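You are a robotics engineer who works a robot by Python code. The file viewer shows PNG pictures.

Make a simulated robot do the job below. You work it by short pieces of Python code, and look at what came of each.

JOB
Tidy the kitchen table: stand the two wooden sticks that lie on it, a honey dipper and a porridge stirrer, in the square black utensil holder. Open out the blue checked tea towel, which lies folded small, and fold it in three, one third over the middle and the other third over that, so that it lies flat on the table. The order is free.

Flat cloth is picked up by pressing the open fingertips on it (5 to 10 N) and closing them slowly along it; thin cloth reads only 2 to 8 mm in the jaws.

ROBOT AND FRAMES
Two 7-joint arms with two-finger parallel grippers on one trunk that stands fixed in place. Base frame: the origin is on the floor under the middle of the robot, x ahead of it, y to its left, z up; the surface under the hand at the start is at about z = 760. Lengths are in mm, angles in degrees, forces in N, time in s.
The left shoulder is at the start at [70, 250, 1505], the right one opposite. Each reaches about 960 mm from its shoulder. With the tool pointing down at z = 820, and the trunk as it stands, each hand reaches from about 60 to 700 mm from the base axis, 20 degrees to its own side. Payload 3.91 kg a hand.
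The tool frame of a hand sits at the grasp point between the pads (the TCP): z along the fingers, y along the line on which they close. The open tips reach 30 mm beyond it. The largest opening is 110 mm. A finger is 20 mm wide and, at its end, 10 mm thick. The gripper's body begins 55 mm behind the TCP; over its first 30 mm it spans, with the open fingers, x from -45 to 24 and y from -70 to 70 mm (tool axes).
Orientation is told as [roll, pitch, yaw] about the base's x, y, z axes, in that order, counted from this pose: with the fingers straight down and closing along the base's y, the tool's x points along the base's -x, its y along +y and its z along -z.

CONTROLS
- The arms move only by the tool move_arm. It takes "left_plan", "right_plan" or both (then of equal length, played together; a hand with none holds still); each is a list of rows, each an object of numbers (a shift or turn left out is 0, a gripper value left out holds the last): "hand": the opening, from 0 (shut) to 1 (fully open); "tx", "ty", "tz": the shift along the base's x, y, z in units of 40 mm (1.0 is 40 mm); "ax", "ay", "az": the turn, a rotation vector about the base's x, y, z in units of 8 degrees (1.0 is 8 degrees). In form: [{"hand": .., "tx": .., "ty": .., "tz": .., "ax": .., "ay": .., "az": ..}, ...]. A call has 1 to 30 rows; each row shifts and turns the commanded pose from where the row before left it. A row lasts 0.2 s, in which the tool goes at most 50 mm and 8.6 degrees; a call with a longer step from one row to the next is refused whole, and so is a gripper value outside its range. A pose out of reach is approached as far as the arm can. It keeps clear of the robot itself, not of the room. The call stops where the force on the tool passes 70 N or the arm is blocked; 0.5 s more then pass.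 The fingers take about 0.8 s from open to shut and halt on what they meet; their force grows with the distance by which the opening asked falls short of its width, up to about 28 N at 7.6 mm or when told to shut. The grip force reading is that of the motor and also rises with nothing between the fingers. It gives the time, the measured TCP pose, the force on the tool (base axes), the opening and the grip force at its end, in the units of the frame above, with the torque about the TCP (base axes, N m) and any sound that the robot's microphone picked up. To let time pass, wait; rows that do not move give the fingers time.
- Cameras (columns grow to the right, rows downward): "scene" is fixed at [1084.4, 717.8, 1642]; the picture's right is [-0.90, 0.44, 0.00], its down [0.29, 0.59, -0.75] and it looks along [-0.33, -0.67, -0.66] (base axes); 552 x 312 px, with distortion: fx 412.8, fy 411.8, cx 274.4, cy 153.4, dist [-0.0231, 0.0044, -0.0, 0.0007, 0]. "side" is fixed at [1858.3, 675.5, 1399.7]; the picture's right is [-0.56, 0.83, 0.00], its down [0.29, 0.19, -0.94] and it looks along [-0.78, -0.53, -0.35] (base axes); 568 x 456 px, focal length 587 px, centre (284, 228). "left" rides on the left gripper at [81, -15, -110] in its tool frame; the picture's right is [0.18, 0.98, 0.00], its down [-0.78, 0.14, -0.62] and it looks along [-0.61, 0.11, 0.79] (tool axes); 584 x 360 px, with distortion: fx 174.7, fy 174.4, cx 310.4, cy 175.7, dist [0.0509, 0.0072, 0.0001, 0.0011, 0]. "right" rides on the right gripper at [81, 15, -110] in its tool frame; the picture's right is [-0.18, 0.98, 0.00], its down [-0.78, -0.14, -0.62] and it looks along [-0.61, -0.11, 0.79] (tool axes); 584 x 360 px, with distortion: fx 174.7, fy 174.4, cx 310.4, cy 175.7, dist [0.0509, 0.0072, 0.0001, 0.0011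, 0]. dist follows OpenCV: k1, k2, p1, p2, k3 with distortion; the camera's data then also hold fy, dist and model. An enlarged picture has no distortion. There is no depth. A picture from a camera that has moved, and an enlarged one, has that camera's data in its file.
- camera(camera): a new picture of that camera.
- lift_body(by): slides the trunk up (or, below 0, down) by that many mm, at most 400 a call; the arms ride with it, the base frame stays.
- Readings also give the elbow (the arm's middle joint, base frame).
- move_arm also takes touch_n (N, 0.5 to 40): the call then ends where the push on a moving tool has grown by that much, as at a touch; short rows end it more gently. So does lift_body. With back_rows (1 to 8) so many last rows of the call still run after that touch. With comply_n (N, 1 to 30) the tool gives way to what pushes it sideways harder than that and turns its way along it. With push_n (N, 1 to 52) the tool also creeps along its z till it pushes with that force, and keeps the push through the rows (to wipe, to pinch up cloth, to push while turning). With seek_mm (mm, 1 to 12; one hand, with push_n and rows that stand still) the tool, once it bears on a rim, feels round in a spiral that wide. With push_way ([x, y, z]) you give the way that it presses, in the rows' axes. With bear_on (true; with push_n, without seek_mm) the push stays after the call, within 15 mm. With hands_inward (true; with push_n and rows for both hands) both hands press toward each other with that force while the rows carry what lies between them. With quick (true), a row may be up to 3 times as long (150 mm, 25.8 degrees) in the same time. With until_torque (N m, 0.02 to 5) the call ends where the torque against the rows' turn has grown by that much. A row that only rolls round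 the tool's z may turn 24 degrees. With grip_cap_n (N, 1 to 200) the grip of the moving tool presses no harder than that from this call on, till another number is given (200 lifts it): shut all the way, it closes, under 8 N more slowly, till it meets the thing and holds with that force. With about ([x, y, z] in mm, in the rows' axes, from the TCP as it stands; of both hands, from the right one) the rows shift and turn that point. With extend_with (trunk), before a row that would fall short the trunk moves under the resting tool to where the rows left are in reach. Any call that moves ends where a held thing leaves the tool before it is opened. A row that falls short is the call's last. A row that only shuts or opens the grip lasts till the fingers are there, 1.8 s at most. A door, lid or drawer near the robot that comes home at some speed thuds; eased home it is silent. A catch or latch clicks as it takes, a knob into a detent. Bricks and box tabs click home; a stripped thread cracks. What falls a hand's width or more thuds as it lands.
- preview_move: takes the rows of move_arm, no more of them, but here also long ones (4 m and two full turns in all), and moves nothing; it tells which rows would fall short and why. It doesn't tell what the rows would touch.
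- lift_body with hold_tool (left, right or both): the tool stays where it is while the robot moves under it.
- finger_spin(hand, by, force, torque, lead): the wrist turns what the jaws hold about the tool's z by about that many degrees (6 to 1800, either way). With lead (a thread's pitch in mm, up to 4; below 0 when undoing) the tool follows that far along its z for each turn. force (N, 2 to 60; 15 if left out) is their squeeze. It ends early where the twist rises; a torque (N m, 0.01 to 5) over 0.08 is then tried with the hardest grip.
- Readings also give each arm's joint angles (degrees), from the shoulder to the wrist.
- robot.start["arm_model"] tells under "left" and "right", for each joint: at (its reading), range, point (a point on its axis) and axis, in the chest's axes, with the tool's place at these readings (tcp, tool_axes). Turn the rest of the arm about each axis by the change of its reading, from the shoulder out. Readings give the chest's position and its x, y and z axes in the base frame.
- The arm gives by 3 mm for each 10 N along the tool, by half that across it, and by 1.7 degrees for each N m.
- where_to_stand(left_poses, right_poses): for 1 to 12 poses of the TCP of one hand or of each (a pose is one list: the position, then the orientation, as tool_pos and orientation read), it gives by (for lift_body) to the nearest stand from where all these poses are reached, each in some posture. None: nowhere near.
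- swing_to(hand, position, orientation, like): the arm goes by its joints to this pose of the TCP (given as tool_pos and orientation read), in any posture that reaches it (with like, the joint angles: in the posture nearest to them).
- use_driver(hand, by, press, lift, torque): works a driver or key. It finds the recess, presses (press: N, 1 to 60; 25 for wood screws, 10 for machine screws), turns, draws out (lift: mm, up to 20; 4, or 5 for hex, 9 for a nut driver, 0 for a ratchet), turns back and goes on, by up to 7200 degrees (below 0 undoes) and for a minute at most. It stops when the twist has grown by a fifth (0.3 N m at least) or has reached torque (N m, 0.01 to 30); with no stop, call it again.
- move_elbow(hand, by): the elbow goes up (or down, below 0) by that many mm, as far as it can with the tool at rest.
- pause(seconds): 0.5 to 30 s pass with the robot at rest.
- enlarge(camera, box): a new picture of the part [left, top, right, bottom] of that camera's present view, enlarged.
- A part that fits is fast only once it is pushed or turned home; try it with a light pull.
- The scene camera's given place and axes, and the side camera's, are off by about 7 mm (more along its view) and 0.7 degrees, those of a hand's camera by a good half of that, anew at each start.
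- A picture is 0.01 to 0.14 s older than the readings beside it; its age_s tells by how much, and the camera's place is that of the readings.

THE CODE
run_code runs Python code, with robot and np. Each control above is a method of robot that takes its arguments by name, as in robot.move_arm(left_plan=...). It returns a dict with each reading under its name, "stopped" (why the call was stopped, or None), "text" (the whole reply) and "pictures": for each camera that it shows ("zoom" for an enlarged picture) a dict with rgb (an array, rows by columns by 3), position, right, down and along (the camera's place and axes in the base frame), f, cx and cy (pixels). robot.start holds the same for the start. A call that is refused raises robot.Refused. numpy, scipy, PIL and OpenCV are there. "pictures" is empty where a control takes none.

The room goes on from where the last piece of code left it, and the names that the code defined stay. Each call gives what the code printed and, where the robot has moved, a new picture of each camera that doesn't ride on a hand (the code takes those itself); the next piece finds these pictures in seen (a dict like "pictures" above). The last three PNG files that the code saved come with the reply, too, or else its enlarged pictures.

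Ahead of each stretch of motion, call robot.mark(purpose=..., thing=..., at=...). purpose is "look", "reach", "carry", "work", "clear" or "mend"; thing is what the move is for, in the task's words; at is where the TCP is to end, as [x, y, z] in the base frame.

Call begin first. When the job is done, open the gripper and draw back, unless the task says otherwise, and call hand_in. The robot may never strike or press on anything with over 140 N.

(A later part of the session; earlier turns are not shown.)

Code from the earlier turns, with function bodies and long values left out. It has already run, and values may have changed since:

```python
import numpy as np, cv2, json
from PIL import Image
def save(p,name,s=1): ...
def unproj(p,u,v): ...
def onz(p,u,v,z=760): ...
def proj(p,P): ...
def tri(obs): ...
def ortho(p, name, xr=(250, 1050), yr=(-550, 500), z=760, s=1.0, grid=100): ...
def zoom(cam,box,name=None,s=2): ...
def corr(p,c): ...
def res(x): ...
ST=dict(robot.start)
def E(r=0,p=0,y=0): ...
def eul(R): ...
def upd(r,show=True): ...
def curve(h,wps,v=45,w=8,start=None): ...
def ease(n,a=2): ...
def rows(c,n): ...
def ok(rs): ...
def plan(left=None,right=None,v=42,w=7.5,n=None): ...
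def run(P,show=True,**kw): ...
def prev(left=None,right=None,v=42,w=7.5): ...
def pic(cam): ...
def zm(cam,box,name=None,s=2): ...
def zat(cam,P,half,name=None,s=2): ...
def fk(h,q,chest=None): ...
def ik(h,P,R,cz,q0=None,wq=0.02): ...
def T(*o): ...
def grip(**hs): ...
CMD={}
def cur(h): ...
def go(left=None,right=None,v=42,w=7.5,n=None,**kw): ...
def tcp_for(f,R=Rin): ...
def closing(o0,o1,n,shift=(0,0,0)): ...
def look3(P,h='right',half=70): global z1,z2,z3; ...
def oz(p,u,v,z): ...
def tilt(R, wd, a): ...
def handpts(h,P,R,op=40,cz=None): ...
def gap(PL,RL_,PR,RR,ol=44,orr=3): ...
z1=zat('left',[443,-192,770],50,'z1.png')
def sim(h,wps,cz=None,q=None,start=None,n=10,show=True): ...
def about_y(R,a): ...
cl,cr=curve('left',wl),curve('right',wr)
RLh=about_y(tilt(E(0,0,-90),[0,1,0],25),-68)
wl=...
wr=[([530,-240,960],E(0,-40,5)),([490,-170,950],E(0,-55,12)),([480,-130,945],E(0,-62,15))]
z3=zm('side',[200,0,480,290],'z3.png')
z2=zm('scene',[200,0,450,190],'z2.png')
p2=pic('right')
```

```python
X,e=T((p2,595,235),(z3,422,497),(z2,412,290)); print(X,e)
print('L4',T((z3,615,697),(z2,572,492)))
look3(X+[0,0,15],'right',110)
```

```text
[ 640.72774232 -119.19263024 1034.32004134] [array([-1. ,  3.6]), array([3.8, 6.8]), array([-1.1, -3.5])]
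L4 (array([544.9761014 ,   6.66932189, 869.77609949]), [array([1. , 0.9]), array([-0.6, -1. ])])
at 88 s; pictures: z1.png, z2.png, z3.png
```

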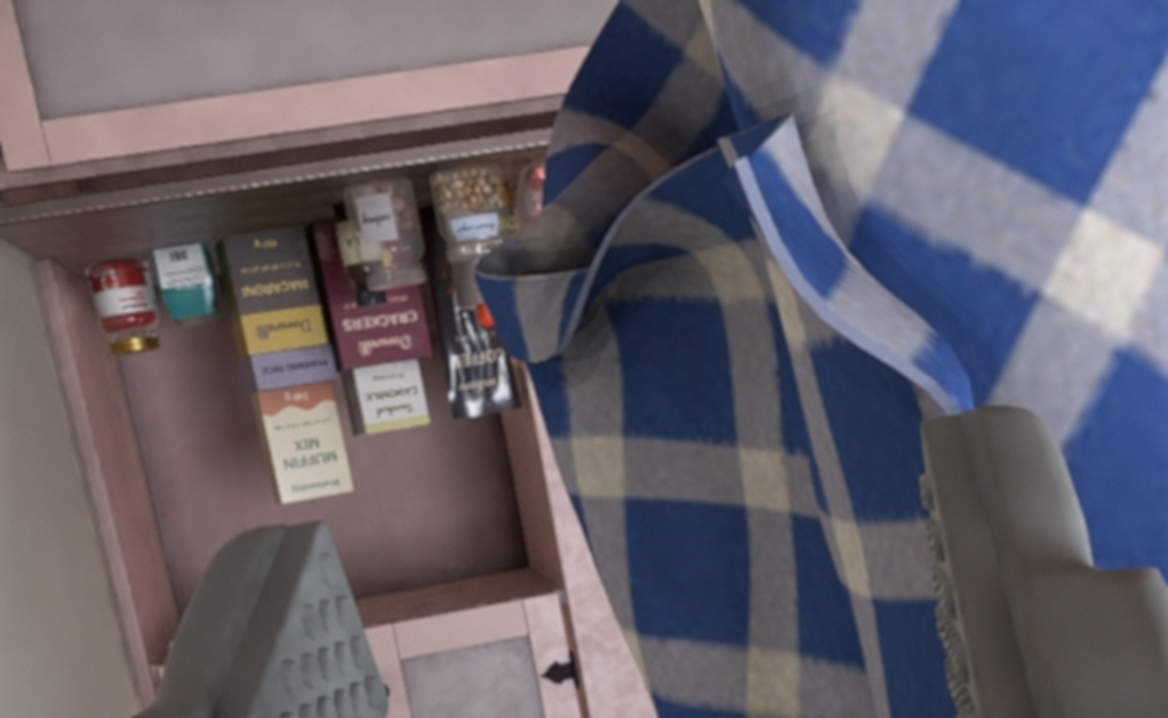

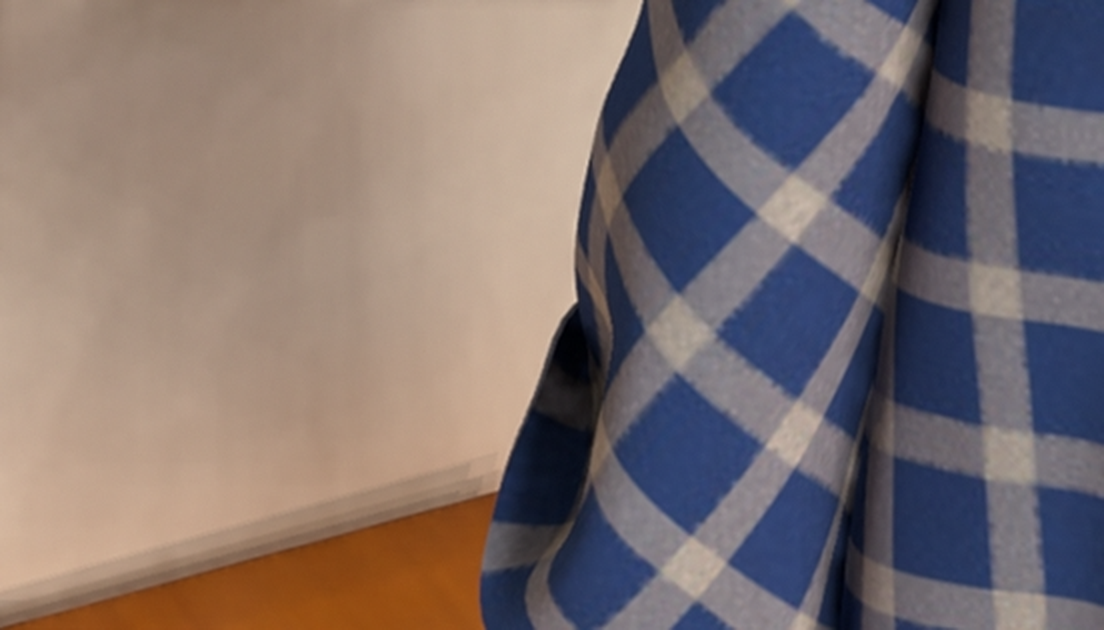

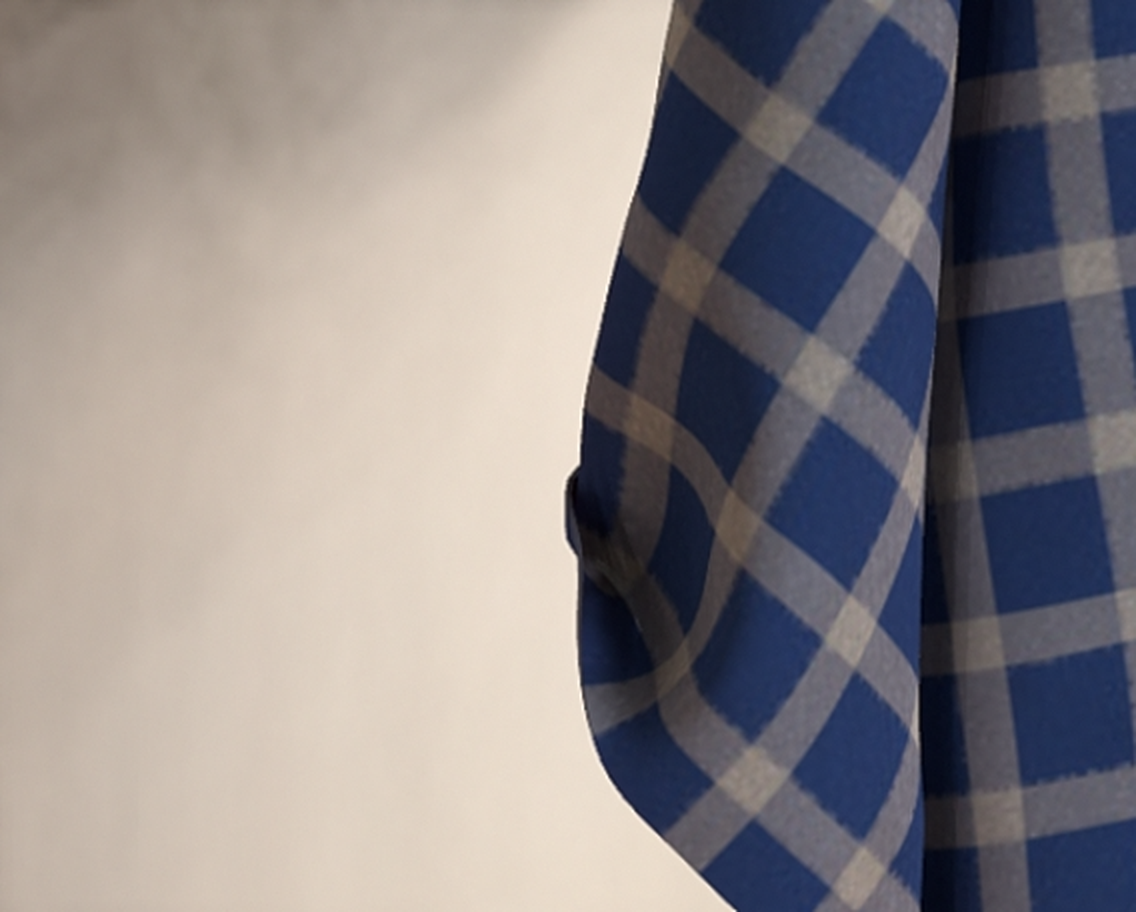

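```python
zr=zm('right',[230,0,450,200]); Image.fromarray(np.asarray(zr['rgb'])[::-1,::-1].astype(np.uint8)).resize((1168,720),Image.LANCZOS).save('z1.png')
pL=pic('left'); save(pL,'z2.png',2)
z3=zm('side',[270,100,400,260],'z3.png')
```

```text
at 88 s; pictures: z1.png, z2.png, z3.png
```

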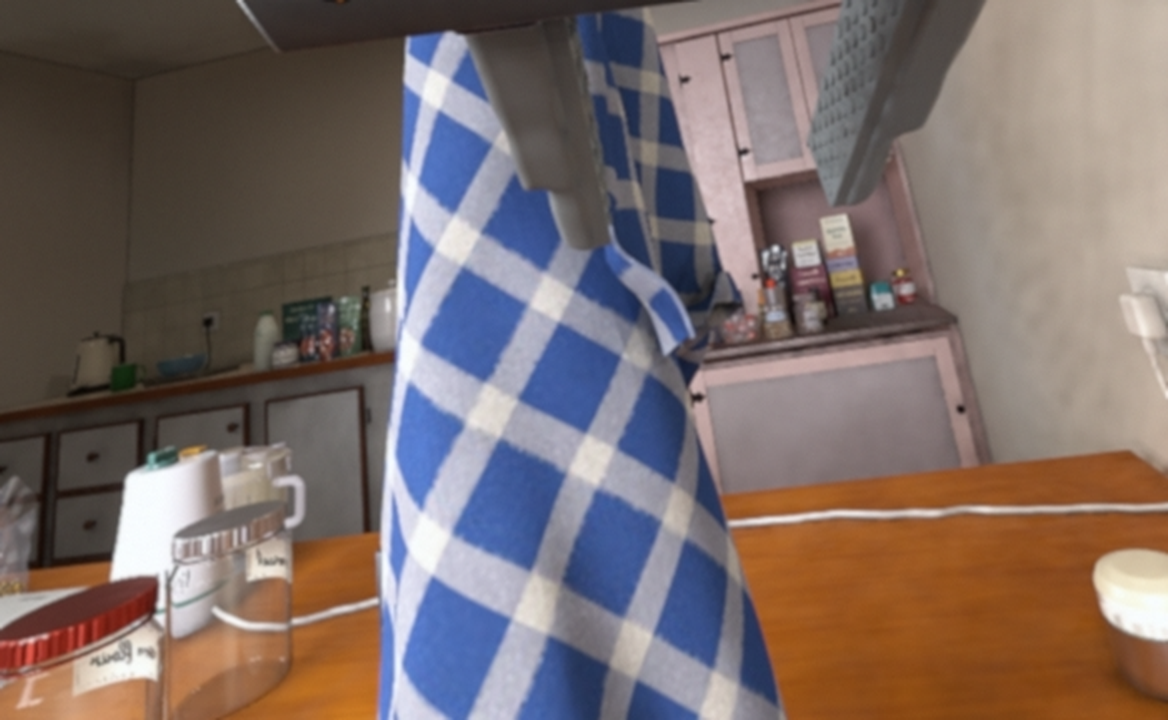

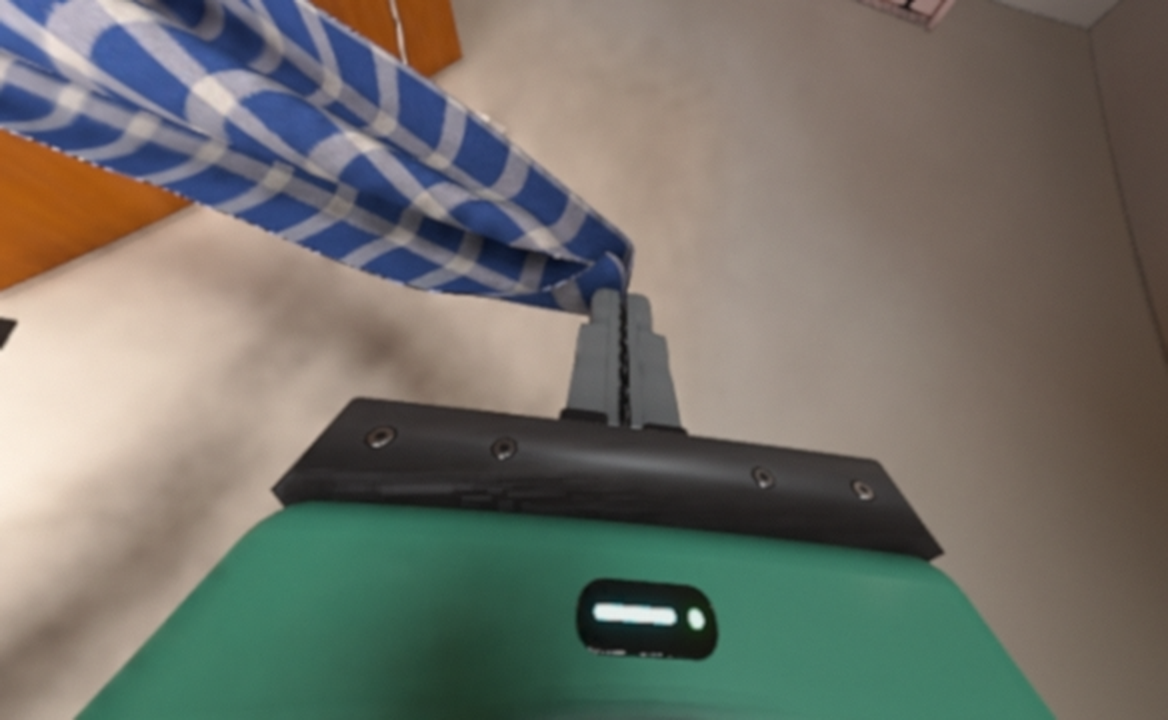

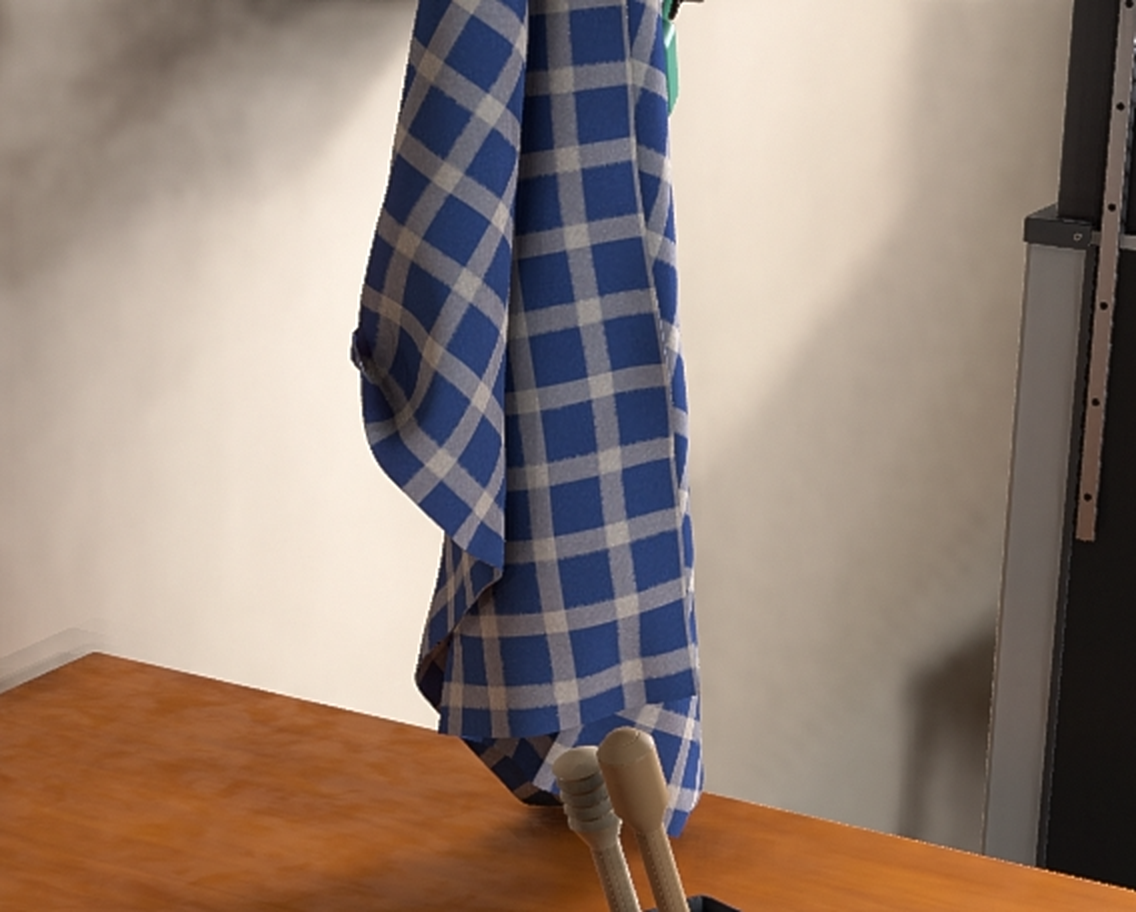

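```python
zr1=z1   # earlier close view from the first place
robot.mark(purpose='reach',thing='tea towel, second corner',at=[560,-120,1040])
wr=[([490,-185,1055],E(0,-76,28),0.45)]
sim('right',wr,n=3)
go(right=wr,v=25)
def upright(p,name): Image.fromarray(np.asarray(p['rgb'])[::-1,::-1].astype(np.uint8)).resize((p['rgb'].shape[1]*2,p['rgb'].shape[0]*2),Image.LANCZOS).save(name)
zr2=zm('right',[230,40,450,200]); upright(zr2,'z1.png'); upright(zr1,'z2.png')
```

```text
r [ 465. -168. 1070.] [-19.  24. -21. 117.  -4. -20.  19.] 0.0 [ -29. -408. 1151.]
   r [ 490. -185. 1055.] [-13.  32. -25. 109.   1.  -7.  22.] 0.0 [  10. -452. 1165.]
t 89.5 stopped: stopped in row 5 (right hand): the arm was blocked (forearm on something outside); the commanded pose is now the measured one
  left [511.8, -53.7, 1477.8] [69.4, -9.4, -113.6] F [0.8, -0.6, -0.6] open 1.8 gf 28.3 elb [417.8, 306.5, 1313.3]
  right [466.1, -163.4, 1068.6] [1.8, -71.1, 20.0] F [0.8, 1.1, 0.6] open 49.9 gf 0.1 elb [-32.7, -404.3, 1150.3]
   ["right joints allow a turn about the tool's z of: [130.0, -300.0]", 'the right forearm leant on something, up to 32 N', 'stops so far: 1', 'stopped in row 5 (right hand): the arm was blocked (forearm on something outside); the commanded pose is now the measured one']
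at 90 s; pictures: scene, side, z1.png, z2.png
```

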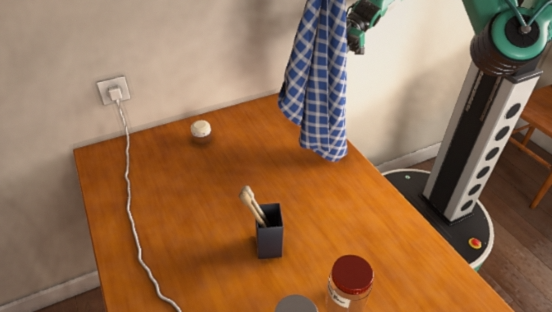

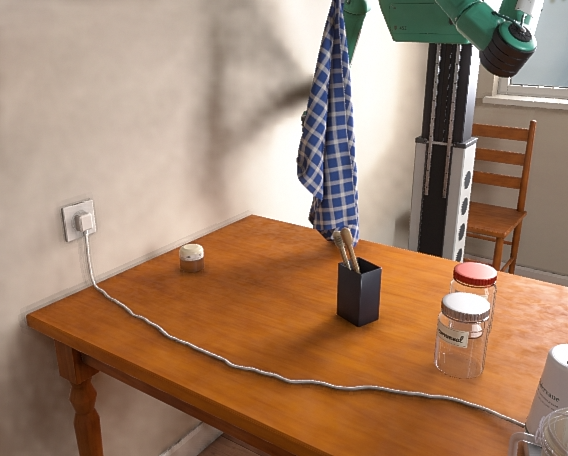

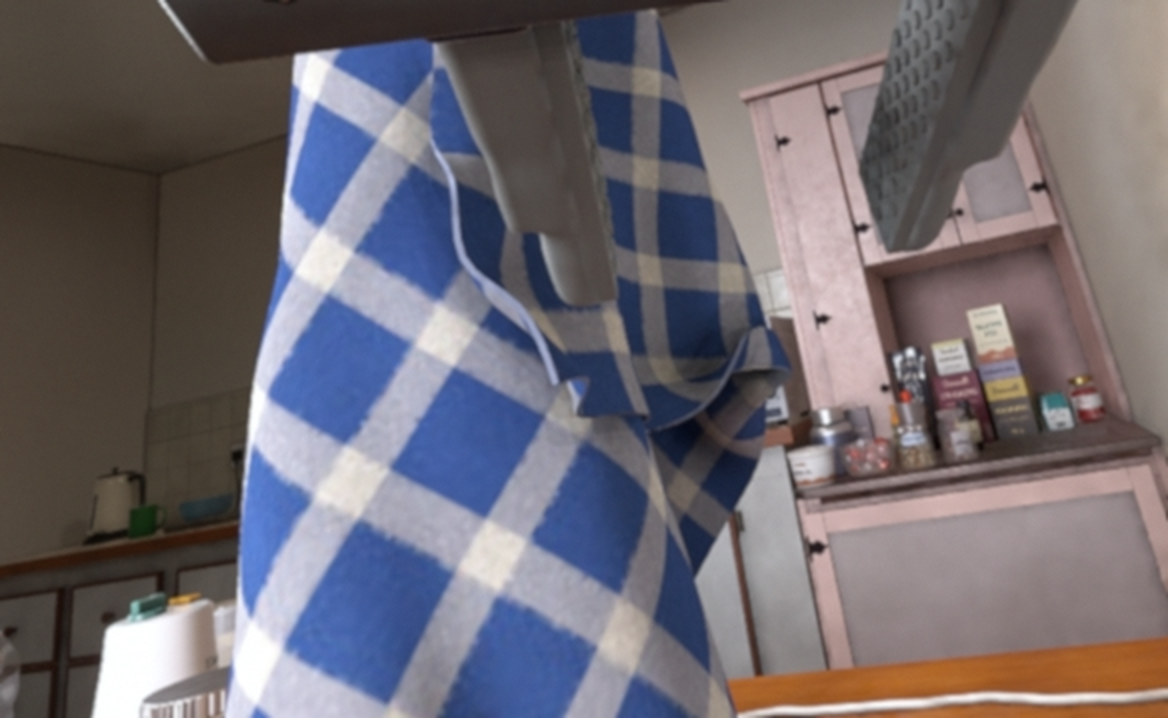

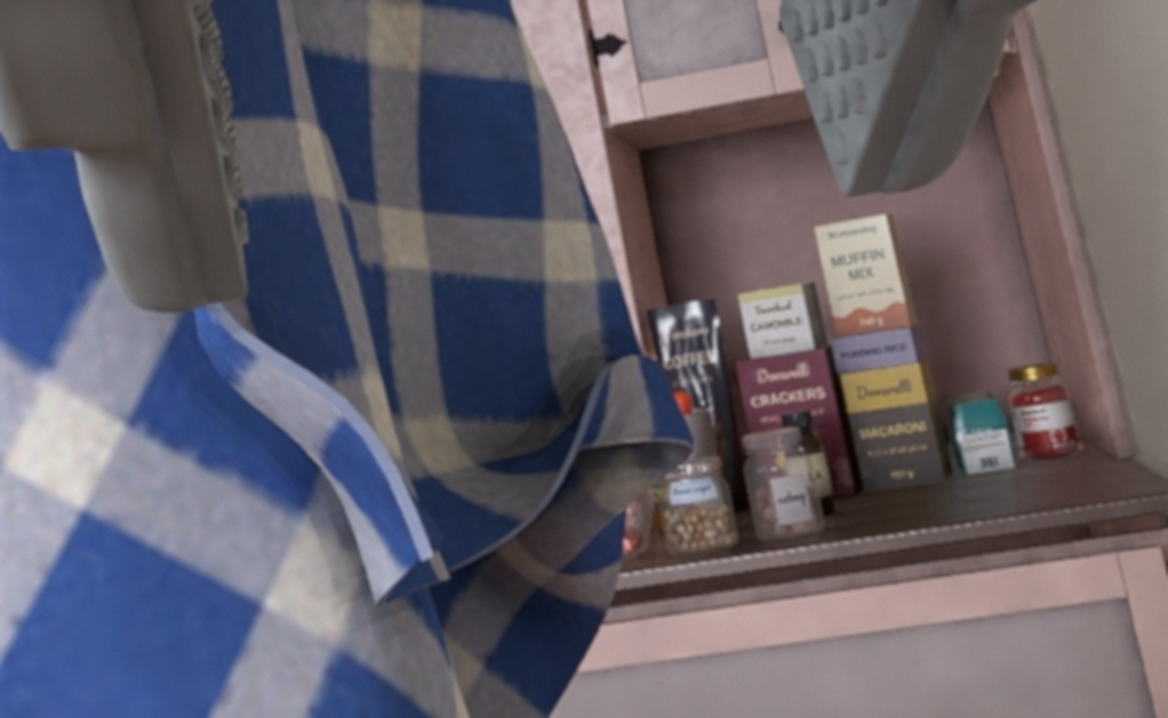

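```python
def up(p,u,v): return (p,p['rgb'].shape[1]*2-1-u,p['rgb'].shape[0]*2-1-v)
for nm,a,b in[('corner a',(430,555),(556,384)),('corner b',(430,555),(588,378)),('curl',(378,602),(578,416)),('kink',(445,578),(650,420)),('fold',(690,447),(790,371)),('edge stripe',(290,372),(505,293)),('cross',(320,590),(575,415)),('cross2',(55,445),(448,335))]:
    X,e=T(up(zr1,*a),up(zr2,*b)); print(nm,X.round(),e)
print(zr1['position'],zr2['position'],zr1['f'],zr2['f'])
def swivel(h,q,cz=None):
    _,_,pts=fk(h,q,[3.2,.4,cz or ST['chest position'][2]]); return pts[3].round(),pts[5].round()
print(swivel('right',ST['right_joint angles']),ST['right_joint angles'])
```

```text
corner a [ 466. -126. 1038.] [array([  5., -15.]), array([-3.1,  7.7])]
corner b [ 483. -123. 1038.] [array([ 2.3, -5.6]), array([-1.3,  2.8])]
curl [ 496. -114. 1032.] [array([ 2.9, -7.8]), array([-1.7,  3.9])]
kink [ 537. -111. 1027.] [array([ 2.4, -6.5]), array([-1.3,  3.3])]
fold [ 576. -140. 1034.] [array([  3.7, -10.2]), array([-1.8,  5.2])]
edge stripe [ 473. -114. 1055.] [array([  4.8, -11.2]), array([-2.7,  5.6])]
cross [ 517. -102. 1031.] [array([ 1.8, -4.4]), array([-1. ,  2.2])]
cross2 [ 506.  -77. 1053.] [array([ 0.2, -0.4]), array([-0.1,  0.2])]
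[ 309.53286656 -164.94323249 1059.94148626] [ 342.69922011 -192.28076253 1031.73042599] 892.8 402.9
(array([ -31., -402., 1148.]), array([ 298., -233., 1130.])) [-18.8, 23.5, -20.8, 116.8, -3.2, -19.8, 18.6]
at 90 s; pictures: none, as the robot has not moved
```

```python
robot.mark(purpose='mend',thing='right elbow off the wall',at=ST['right_tool_pos'])
upd(robot.move_elbow(hand='right',by=-35)); CMD.pop('right',None)
print(ST['right_joint angles'])
zr2=zm('right',[230,40,450,200]); upright(zr2,'z1.png')
z2=zat('scene',[540,-110,1040],140,'z2.png'); z3=zat('side',[540,-110,1040],140,'z3.png')
```

```text
t 90.5 stopped: None
  left [513.4, -55.2, 1476.9] [69.3, -9.3, -113.7] F [-0.2, 0.0, -0.6] open 1.8 gf 28.0 elb [417.8, 306.5, 1313.3]
  right [466.4, -166.5, 1068.2] [1.7, -71.3, 20.3] F [0.4, 0.0, 1.2] open 49.9 gf 0.2 elb [-52.8, -357.7, 1138.0]
   ['right hand out of reach, approached as far as the arm can: row 1', 'the right forearm leant on something, up to 10 N', 'stops so far: 1']
[-21.1, 16.3, -14.8, 116.9, 14.1, -20.7, -4.5]
at 92 s; pictures: scene, side, z1.png, z2.png, z3.png
```

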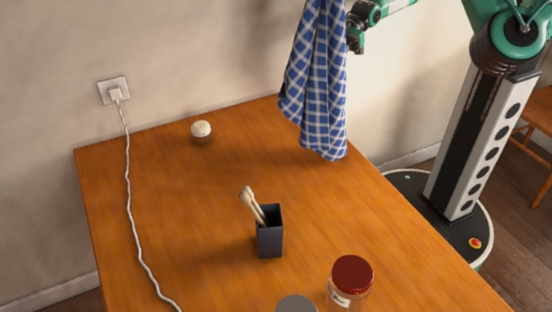

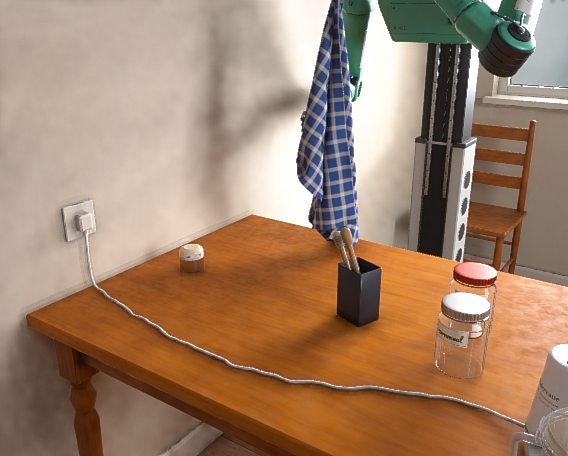

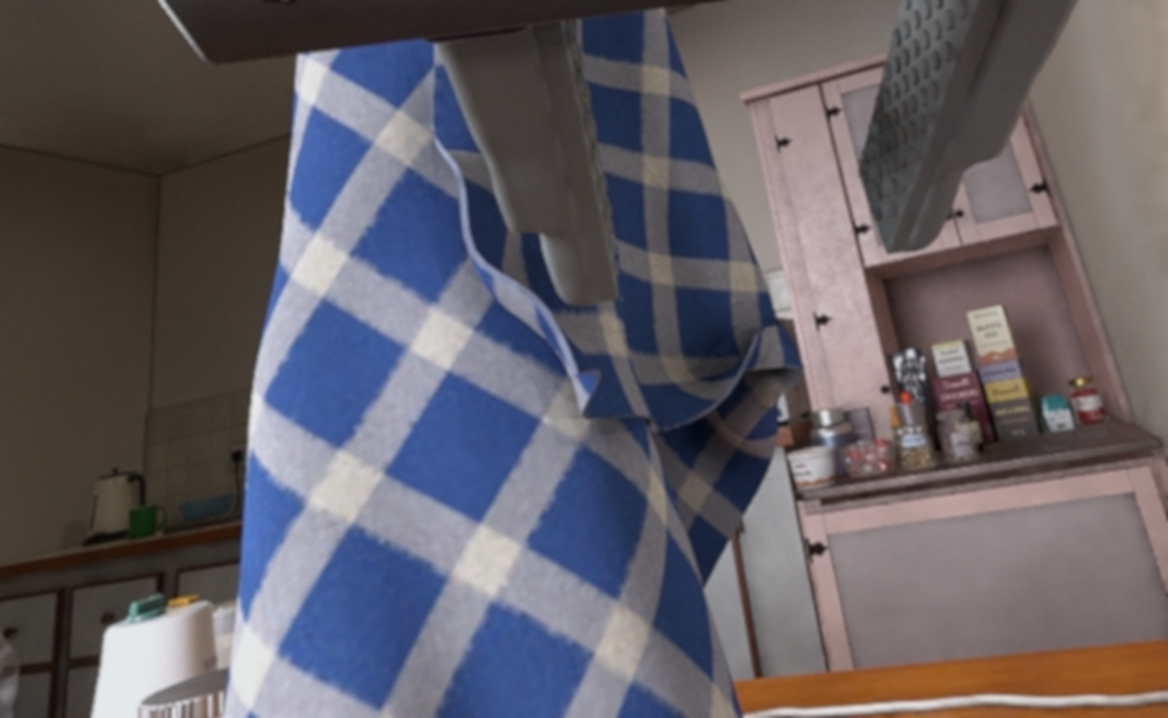

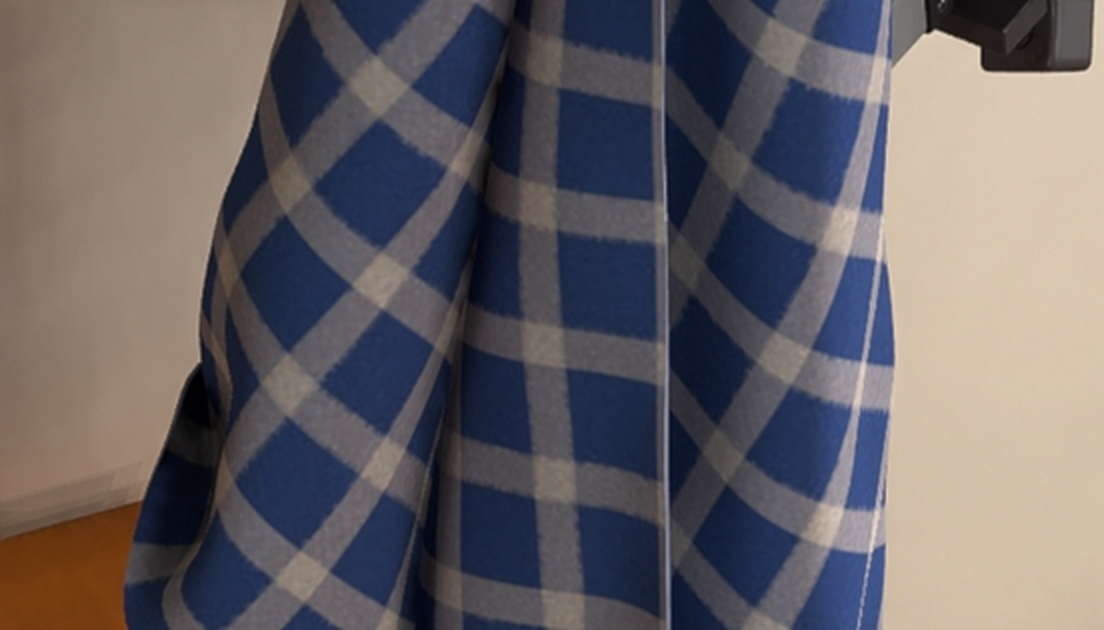

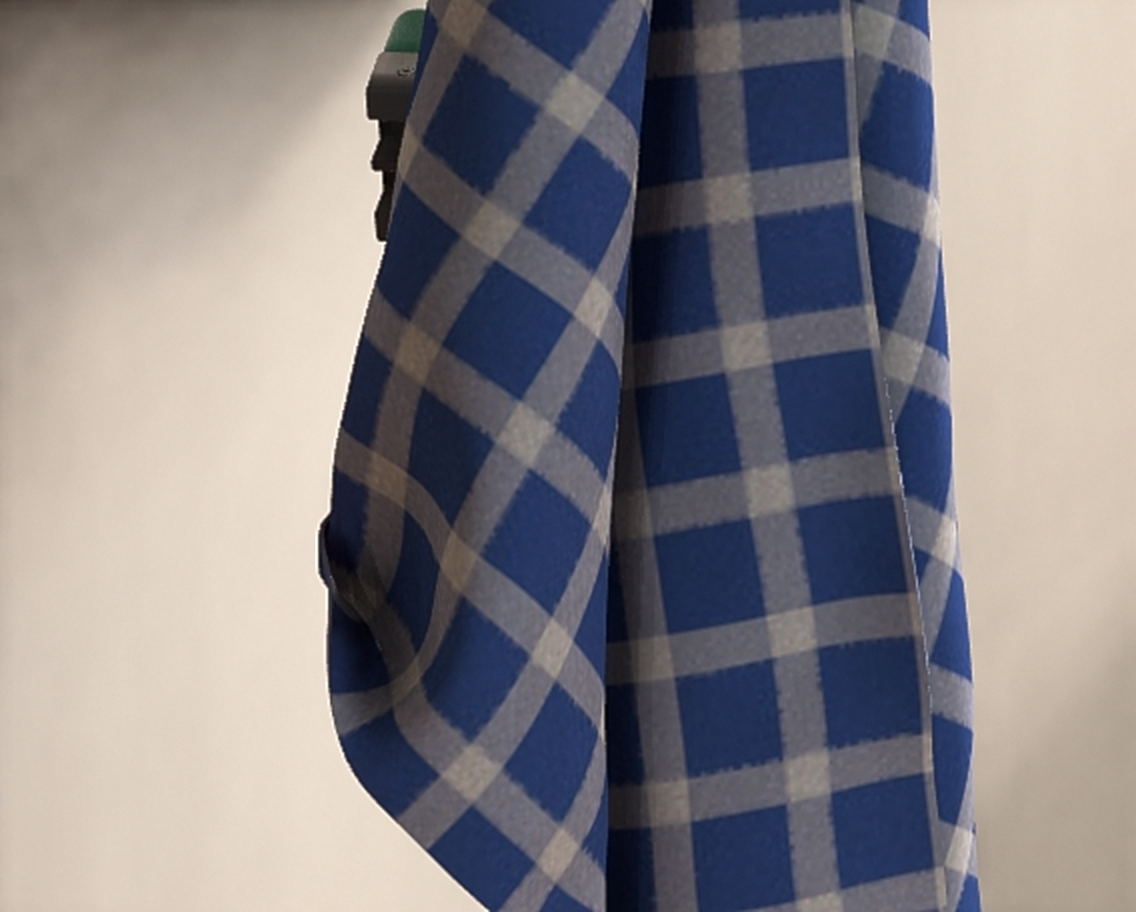

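```python
zr3=zm('right',[290,85,380,165]); upright(zr3,'z1.png'); print(zr3['rgb'].shape,zr3['f'],zr3['position'])
for nm,a,b in[('corner',(430,555),(585,378)),('corner b',(430,555),(600,372)),('curl',(378,602),(585,416)),('kink',(445,578),(655,420)),('fold',(690,447),(802,371)),('edge stripe',(290,372),(515,293)),('cross',(320,590),(575,415)),('cross2',(55,445),(445,335))]:
    X,e=T(up(zr1,*a),up(zr2,*b)); print(nm,X.round(),e)
print(T(up(zr2,802,371),(z3,320,565)),T(up(zr2,775,325),(z3,325,517),(z2,200,365)),T(up(zr1,640,355),(z3,325,517),(z2,200,365)))
```

```text
(359, 584, 3) 795.5 [ 343.90917517 -192.89103571 1033.43910998]
corner [ 480. -124. 1039.] [array([-0.1,  0.3]), array([ 0.1, -0.2])]
corner b [ 488. -123. 1039.] [array([-2.6,  5.4]), array([ 1.4, -2.8])]
curl [ 500. -113. 1032.] [array([ 0. , -0.2]), array([-0. ,  0.1])]
kink [ 542. -111. 1028.] [array([ 0.1, -0.2]), array([-0.1,  0.1])]
fold [ 594. -139. 1034.] [array([ 1.3, -3.3]), array([-0.7,  1.6])]
edge stripe [ 479. -113. 1057.] [array([ 1.3, -2.9]), array([-0.7,  1.4])]
cross [ 516. -103. 1033.] [array([-0.6,  1.3]), array([ 0.3, -0.7])]
cross2 [ 504.  -79. 1054.] [array([-2.4,  4.4]), array([ 1.2, -2.2])]
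(array([ 623.41231968, -130.89780831, 1031.13846711]), [array([ 1.1, -2.6]), array([-1.9, -3.1])]) (array([ 634.55295977, -121.74871055, 1046.7589482 ]), [array([ 1.2, -4.4]), array([-1.1, -4.3]), array([-1.3, -2. ])]) (array([ 630.68920994, -127.03674257, 1044.35582195]), [array([  8.4, -10.9]), array([-6. , -2.4]), array([ 0.7, -4.9])])
at 92 s; pictures: z1.png
```

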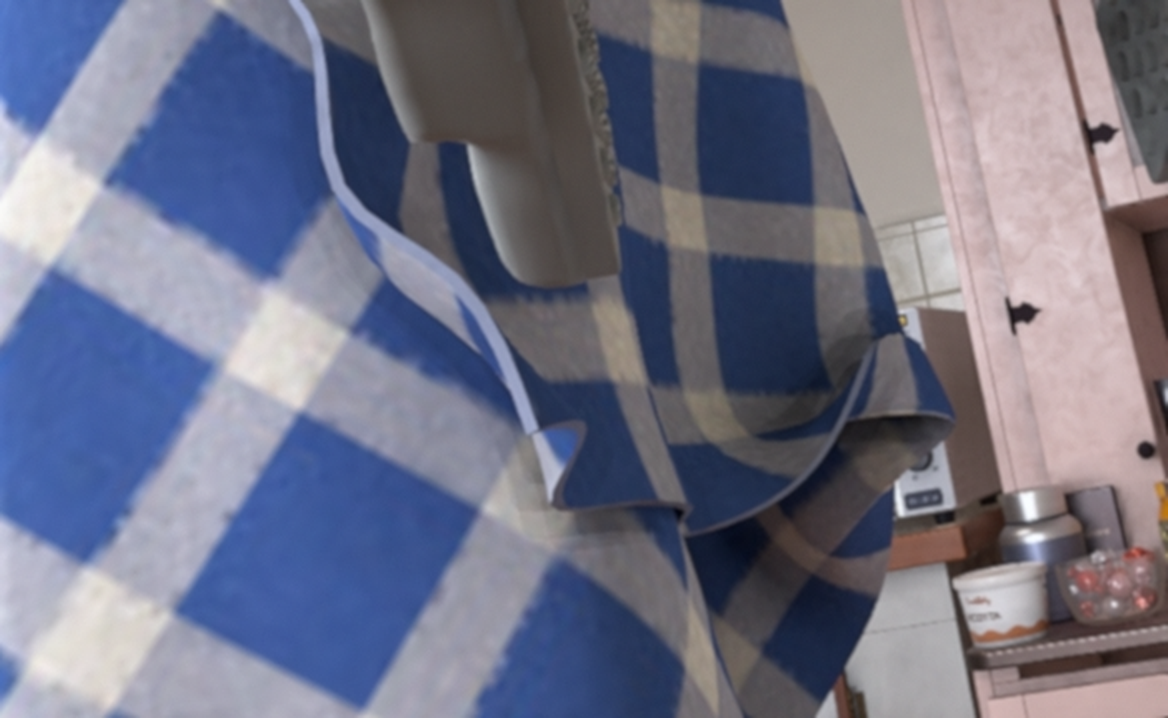

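```python
def safe_go(left=None,right=None,lim=-375,**kw):
    if right:
        o=sim('right',right,n=9,show=False); m=min(x[3][1] for x in o); print('sim elbow y min',m,'end',o[-1][1],o[-1][3],'err',max(x[2] for x in o))
        if m<min(lim,ST['right_elbow'][1]-3): print('NOT RUN'); return None
    return go(left=left,right=right,**kw)
robot.mark(purpose='reach',thing='tea towel, second corner',at=[485,-118,1056])
safe_go(right=[([435,-155,1066],E(0,-73,12),0.36),([432,-122,1063],E(0,-76,3),0.3)],v=18,w=5)
robot.pause(seconds=0.5) if False else None
zr4=zm('right',[250,60,390,180]); upright(zr4,'z1.png')
```

```text
sim elbow y min -337.0 end [-32. -15.  -8. 115.  -6.  -8. -12.] [-118. -146. 1166.] err 0.0
t 95.6 stopped: None
  left [513.9, -55.6, 1477.0] [69.3, -9.3, -113.7] F [-0.6, 0.1, -1.4] open 1.8 gf 28.3 elb [419.9, 302.8, 1310.2]
  right [431.4, -121.0, 1062.5] [0.2, -76.1, 2.8] F [0.7, 0.3, 0.3] open 33.0 gf 0.1 elb [-118.1, -185.6, 1158.1]
   ["right joints allow a turn about the tool's z of: [0.0, -310.0]", 'stops so far: 1']
at 96 s; pictures: scene, side, z1.png
```

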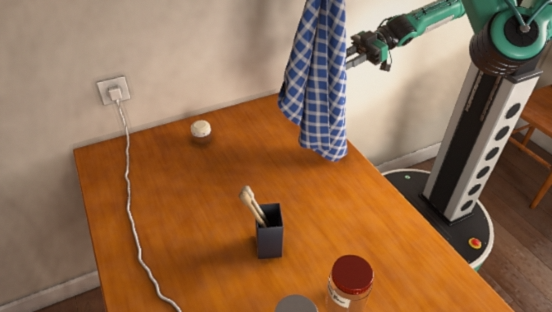

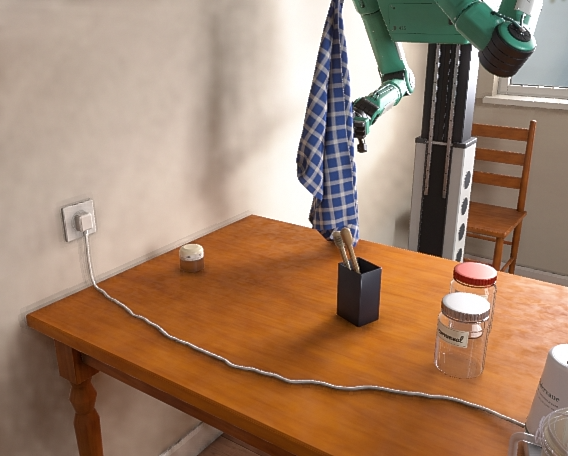

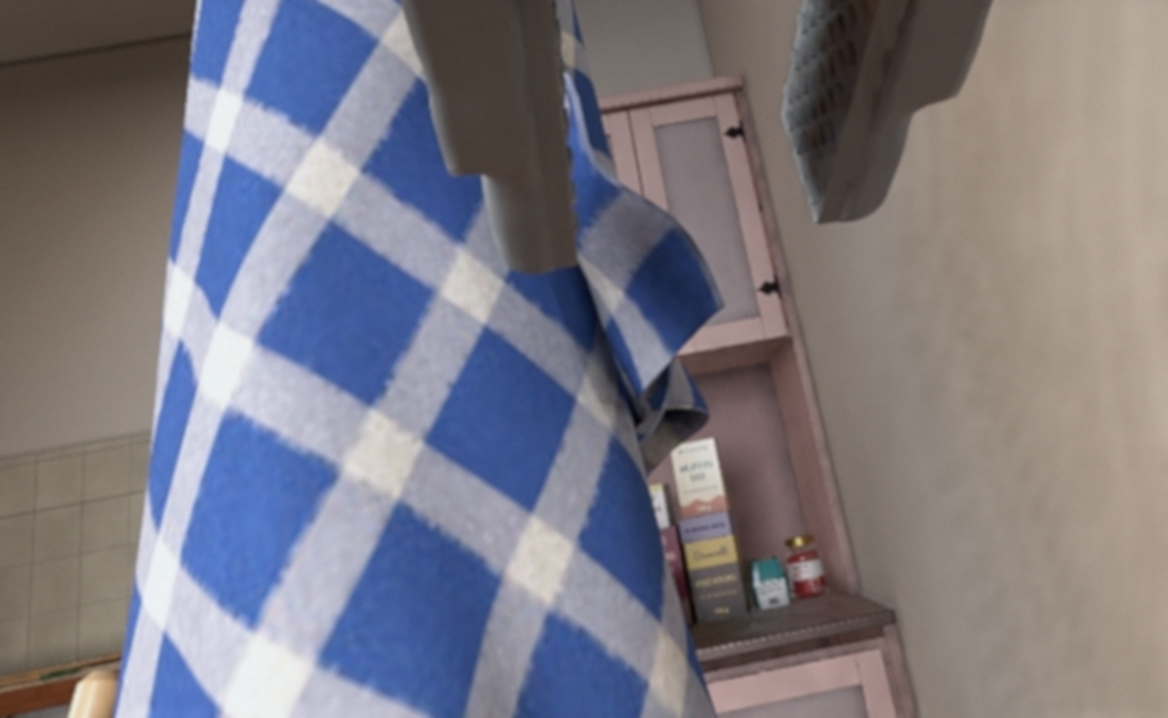

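```python
zr4=zm('right',[250,60,390,180]); upright(zr4,'z1.png')
for nm,a,b in[('corner',(530,432),(724,306)),('curl',(555,500),(641,395)),('edge stripe',(415,255),(645,203)),('cross',(540,490),(600,400)),('cross2',(285,345),(472,285))]:
    X,e=T(up(zr3,*a),up(zr4,*b)); print(nm,X.round(),e)
```

```text
corner [ 476. -124. 1039.] [array([0.3, 0.8]), array([-0.2, -0.5])]
curl [ 508. -109. 1032.] [array([-1. , -3.6]), array([0.7, 2.2])]
edge stripe [ 475. -115. 1056.] [array([0.6, 1.6]), array([-0.3, -0.9])]
cross [ 520. -102. 1033.] [array([-0.9, -3.2]), array([0.6, 2. ])]
cross2 [ 500.  -83. 1054.] [array([-0.1, -0.5]), array([0.1, 0.3])]
at 96 s; pictures: z1.png
```

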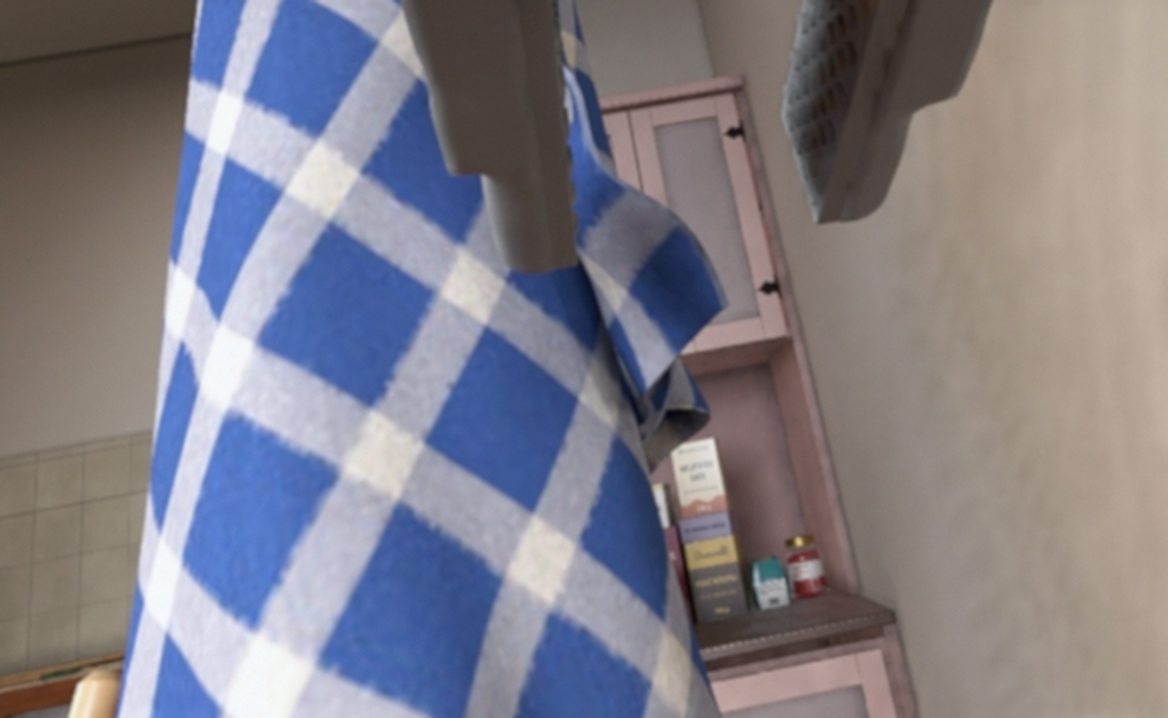

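```python
safe_go(right=[([447,-120,1057],E(0,-77,6)),([473,-116,1051],E(0,-78,8))],v=12,w=3)
zr5=zm('right',[250,80,390,200]); upright(zr5,'z1.png')
```

```text
sim elbow y min -230.0 end [-23.  -2. -15. 109. -37. -11.  31.] [ -69. -230. 1128.] err 0.0
t 97.8 stopped: None
  left [513.8, -55.5, 1477.0] [69.3, -9.3, -113.7] F [0.7, -1.1, -0.1] open 1.8 gf 27.6 elb [419.9, 302.8, 1310.2]
  right [473.9, -116.7, 1050.2] [-0.2, -77.9, 7.8] F [0.5, 0.4, -0.6] open 33.0 gf 0.0 elb [-71.9, -223.1, 1129.4]
   ["right joints allow a turn about the tool's z of: [80.0, -270.0]", 'stops so far: 1']
at 98 s; pictures: scene, side, z1.png
```

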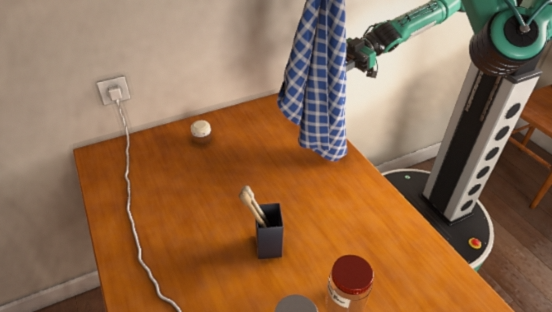

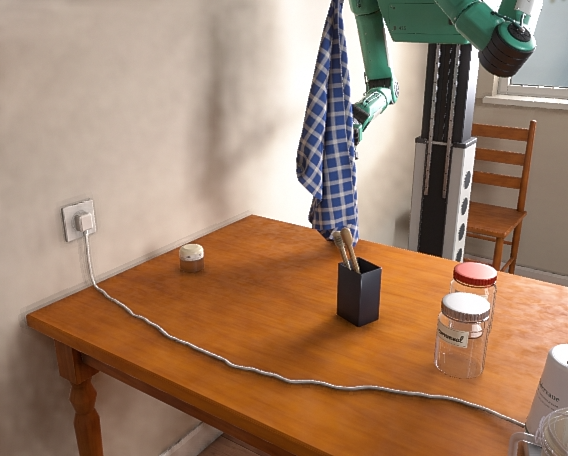

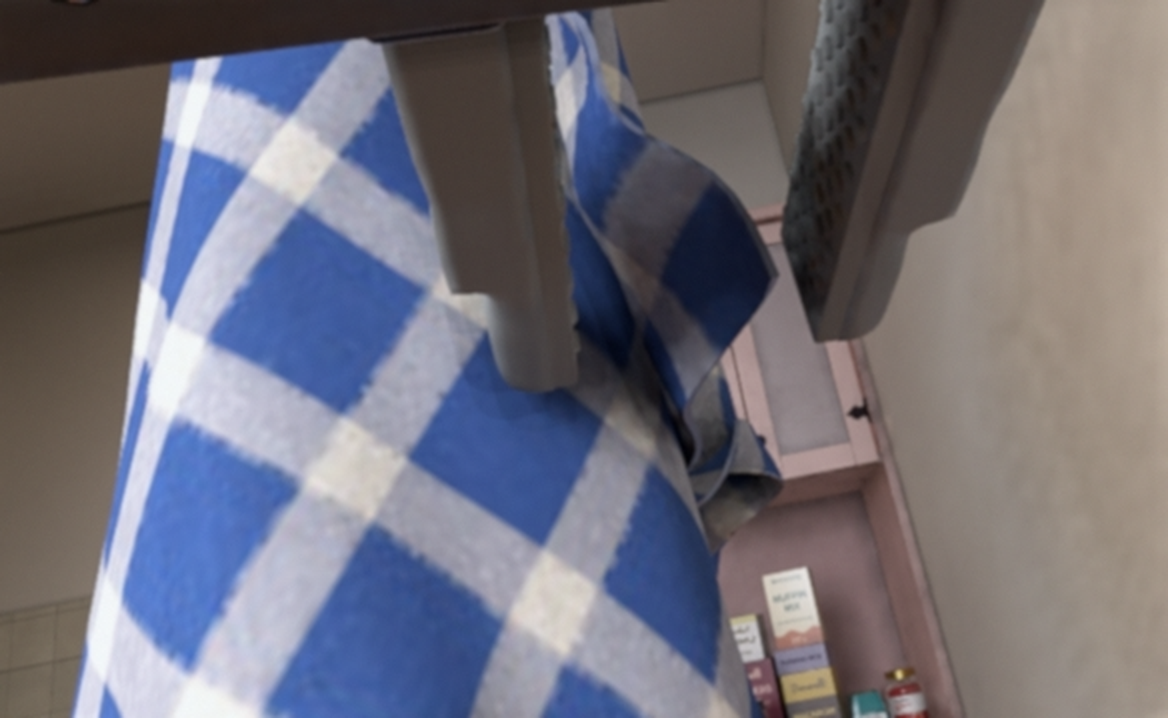

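```python
run({'right_plan':[dict(hand=0.2),dict(hand=0.1),dict(hand=0.0),dict()]})
zr5=zm('right',[250,80,390,200]); upright(zr5,'z1.png')
print(ST['left_joint angles'],ST['right_joint angles'])
```

```text
t 99.4 stopped: None
  left [513.9, -54.5, 1476.9] [69.3, -9.3, -113.7] F [0.9, -0.2, -0.6] open 1.8 gf 27.8 elb [419.9, 302.8, 1310.2]
  right [473.4, -117.0, 1050.2] [-0.7, -77.9, 8.8] F [-1.9, 0.1, -0.4] open 2.1 gf 27.9 elb [-73.1, -231.6, 1129.2]
   ["right joints allow a turn about the tool's z of: [80.0, -270.0]", 'stops so far: 1']
[59.5, 10.5, -55.7, 130.1, 13.1, -95.5, -30.2] [-23.5, -2.1, -14.9, 109.5, -37.2, -10.5, 29.9]
at 100 s; pictures: scene, side, z1.png
```

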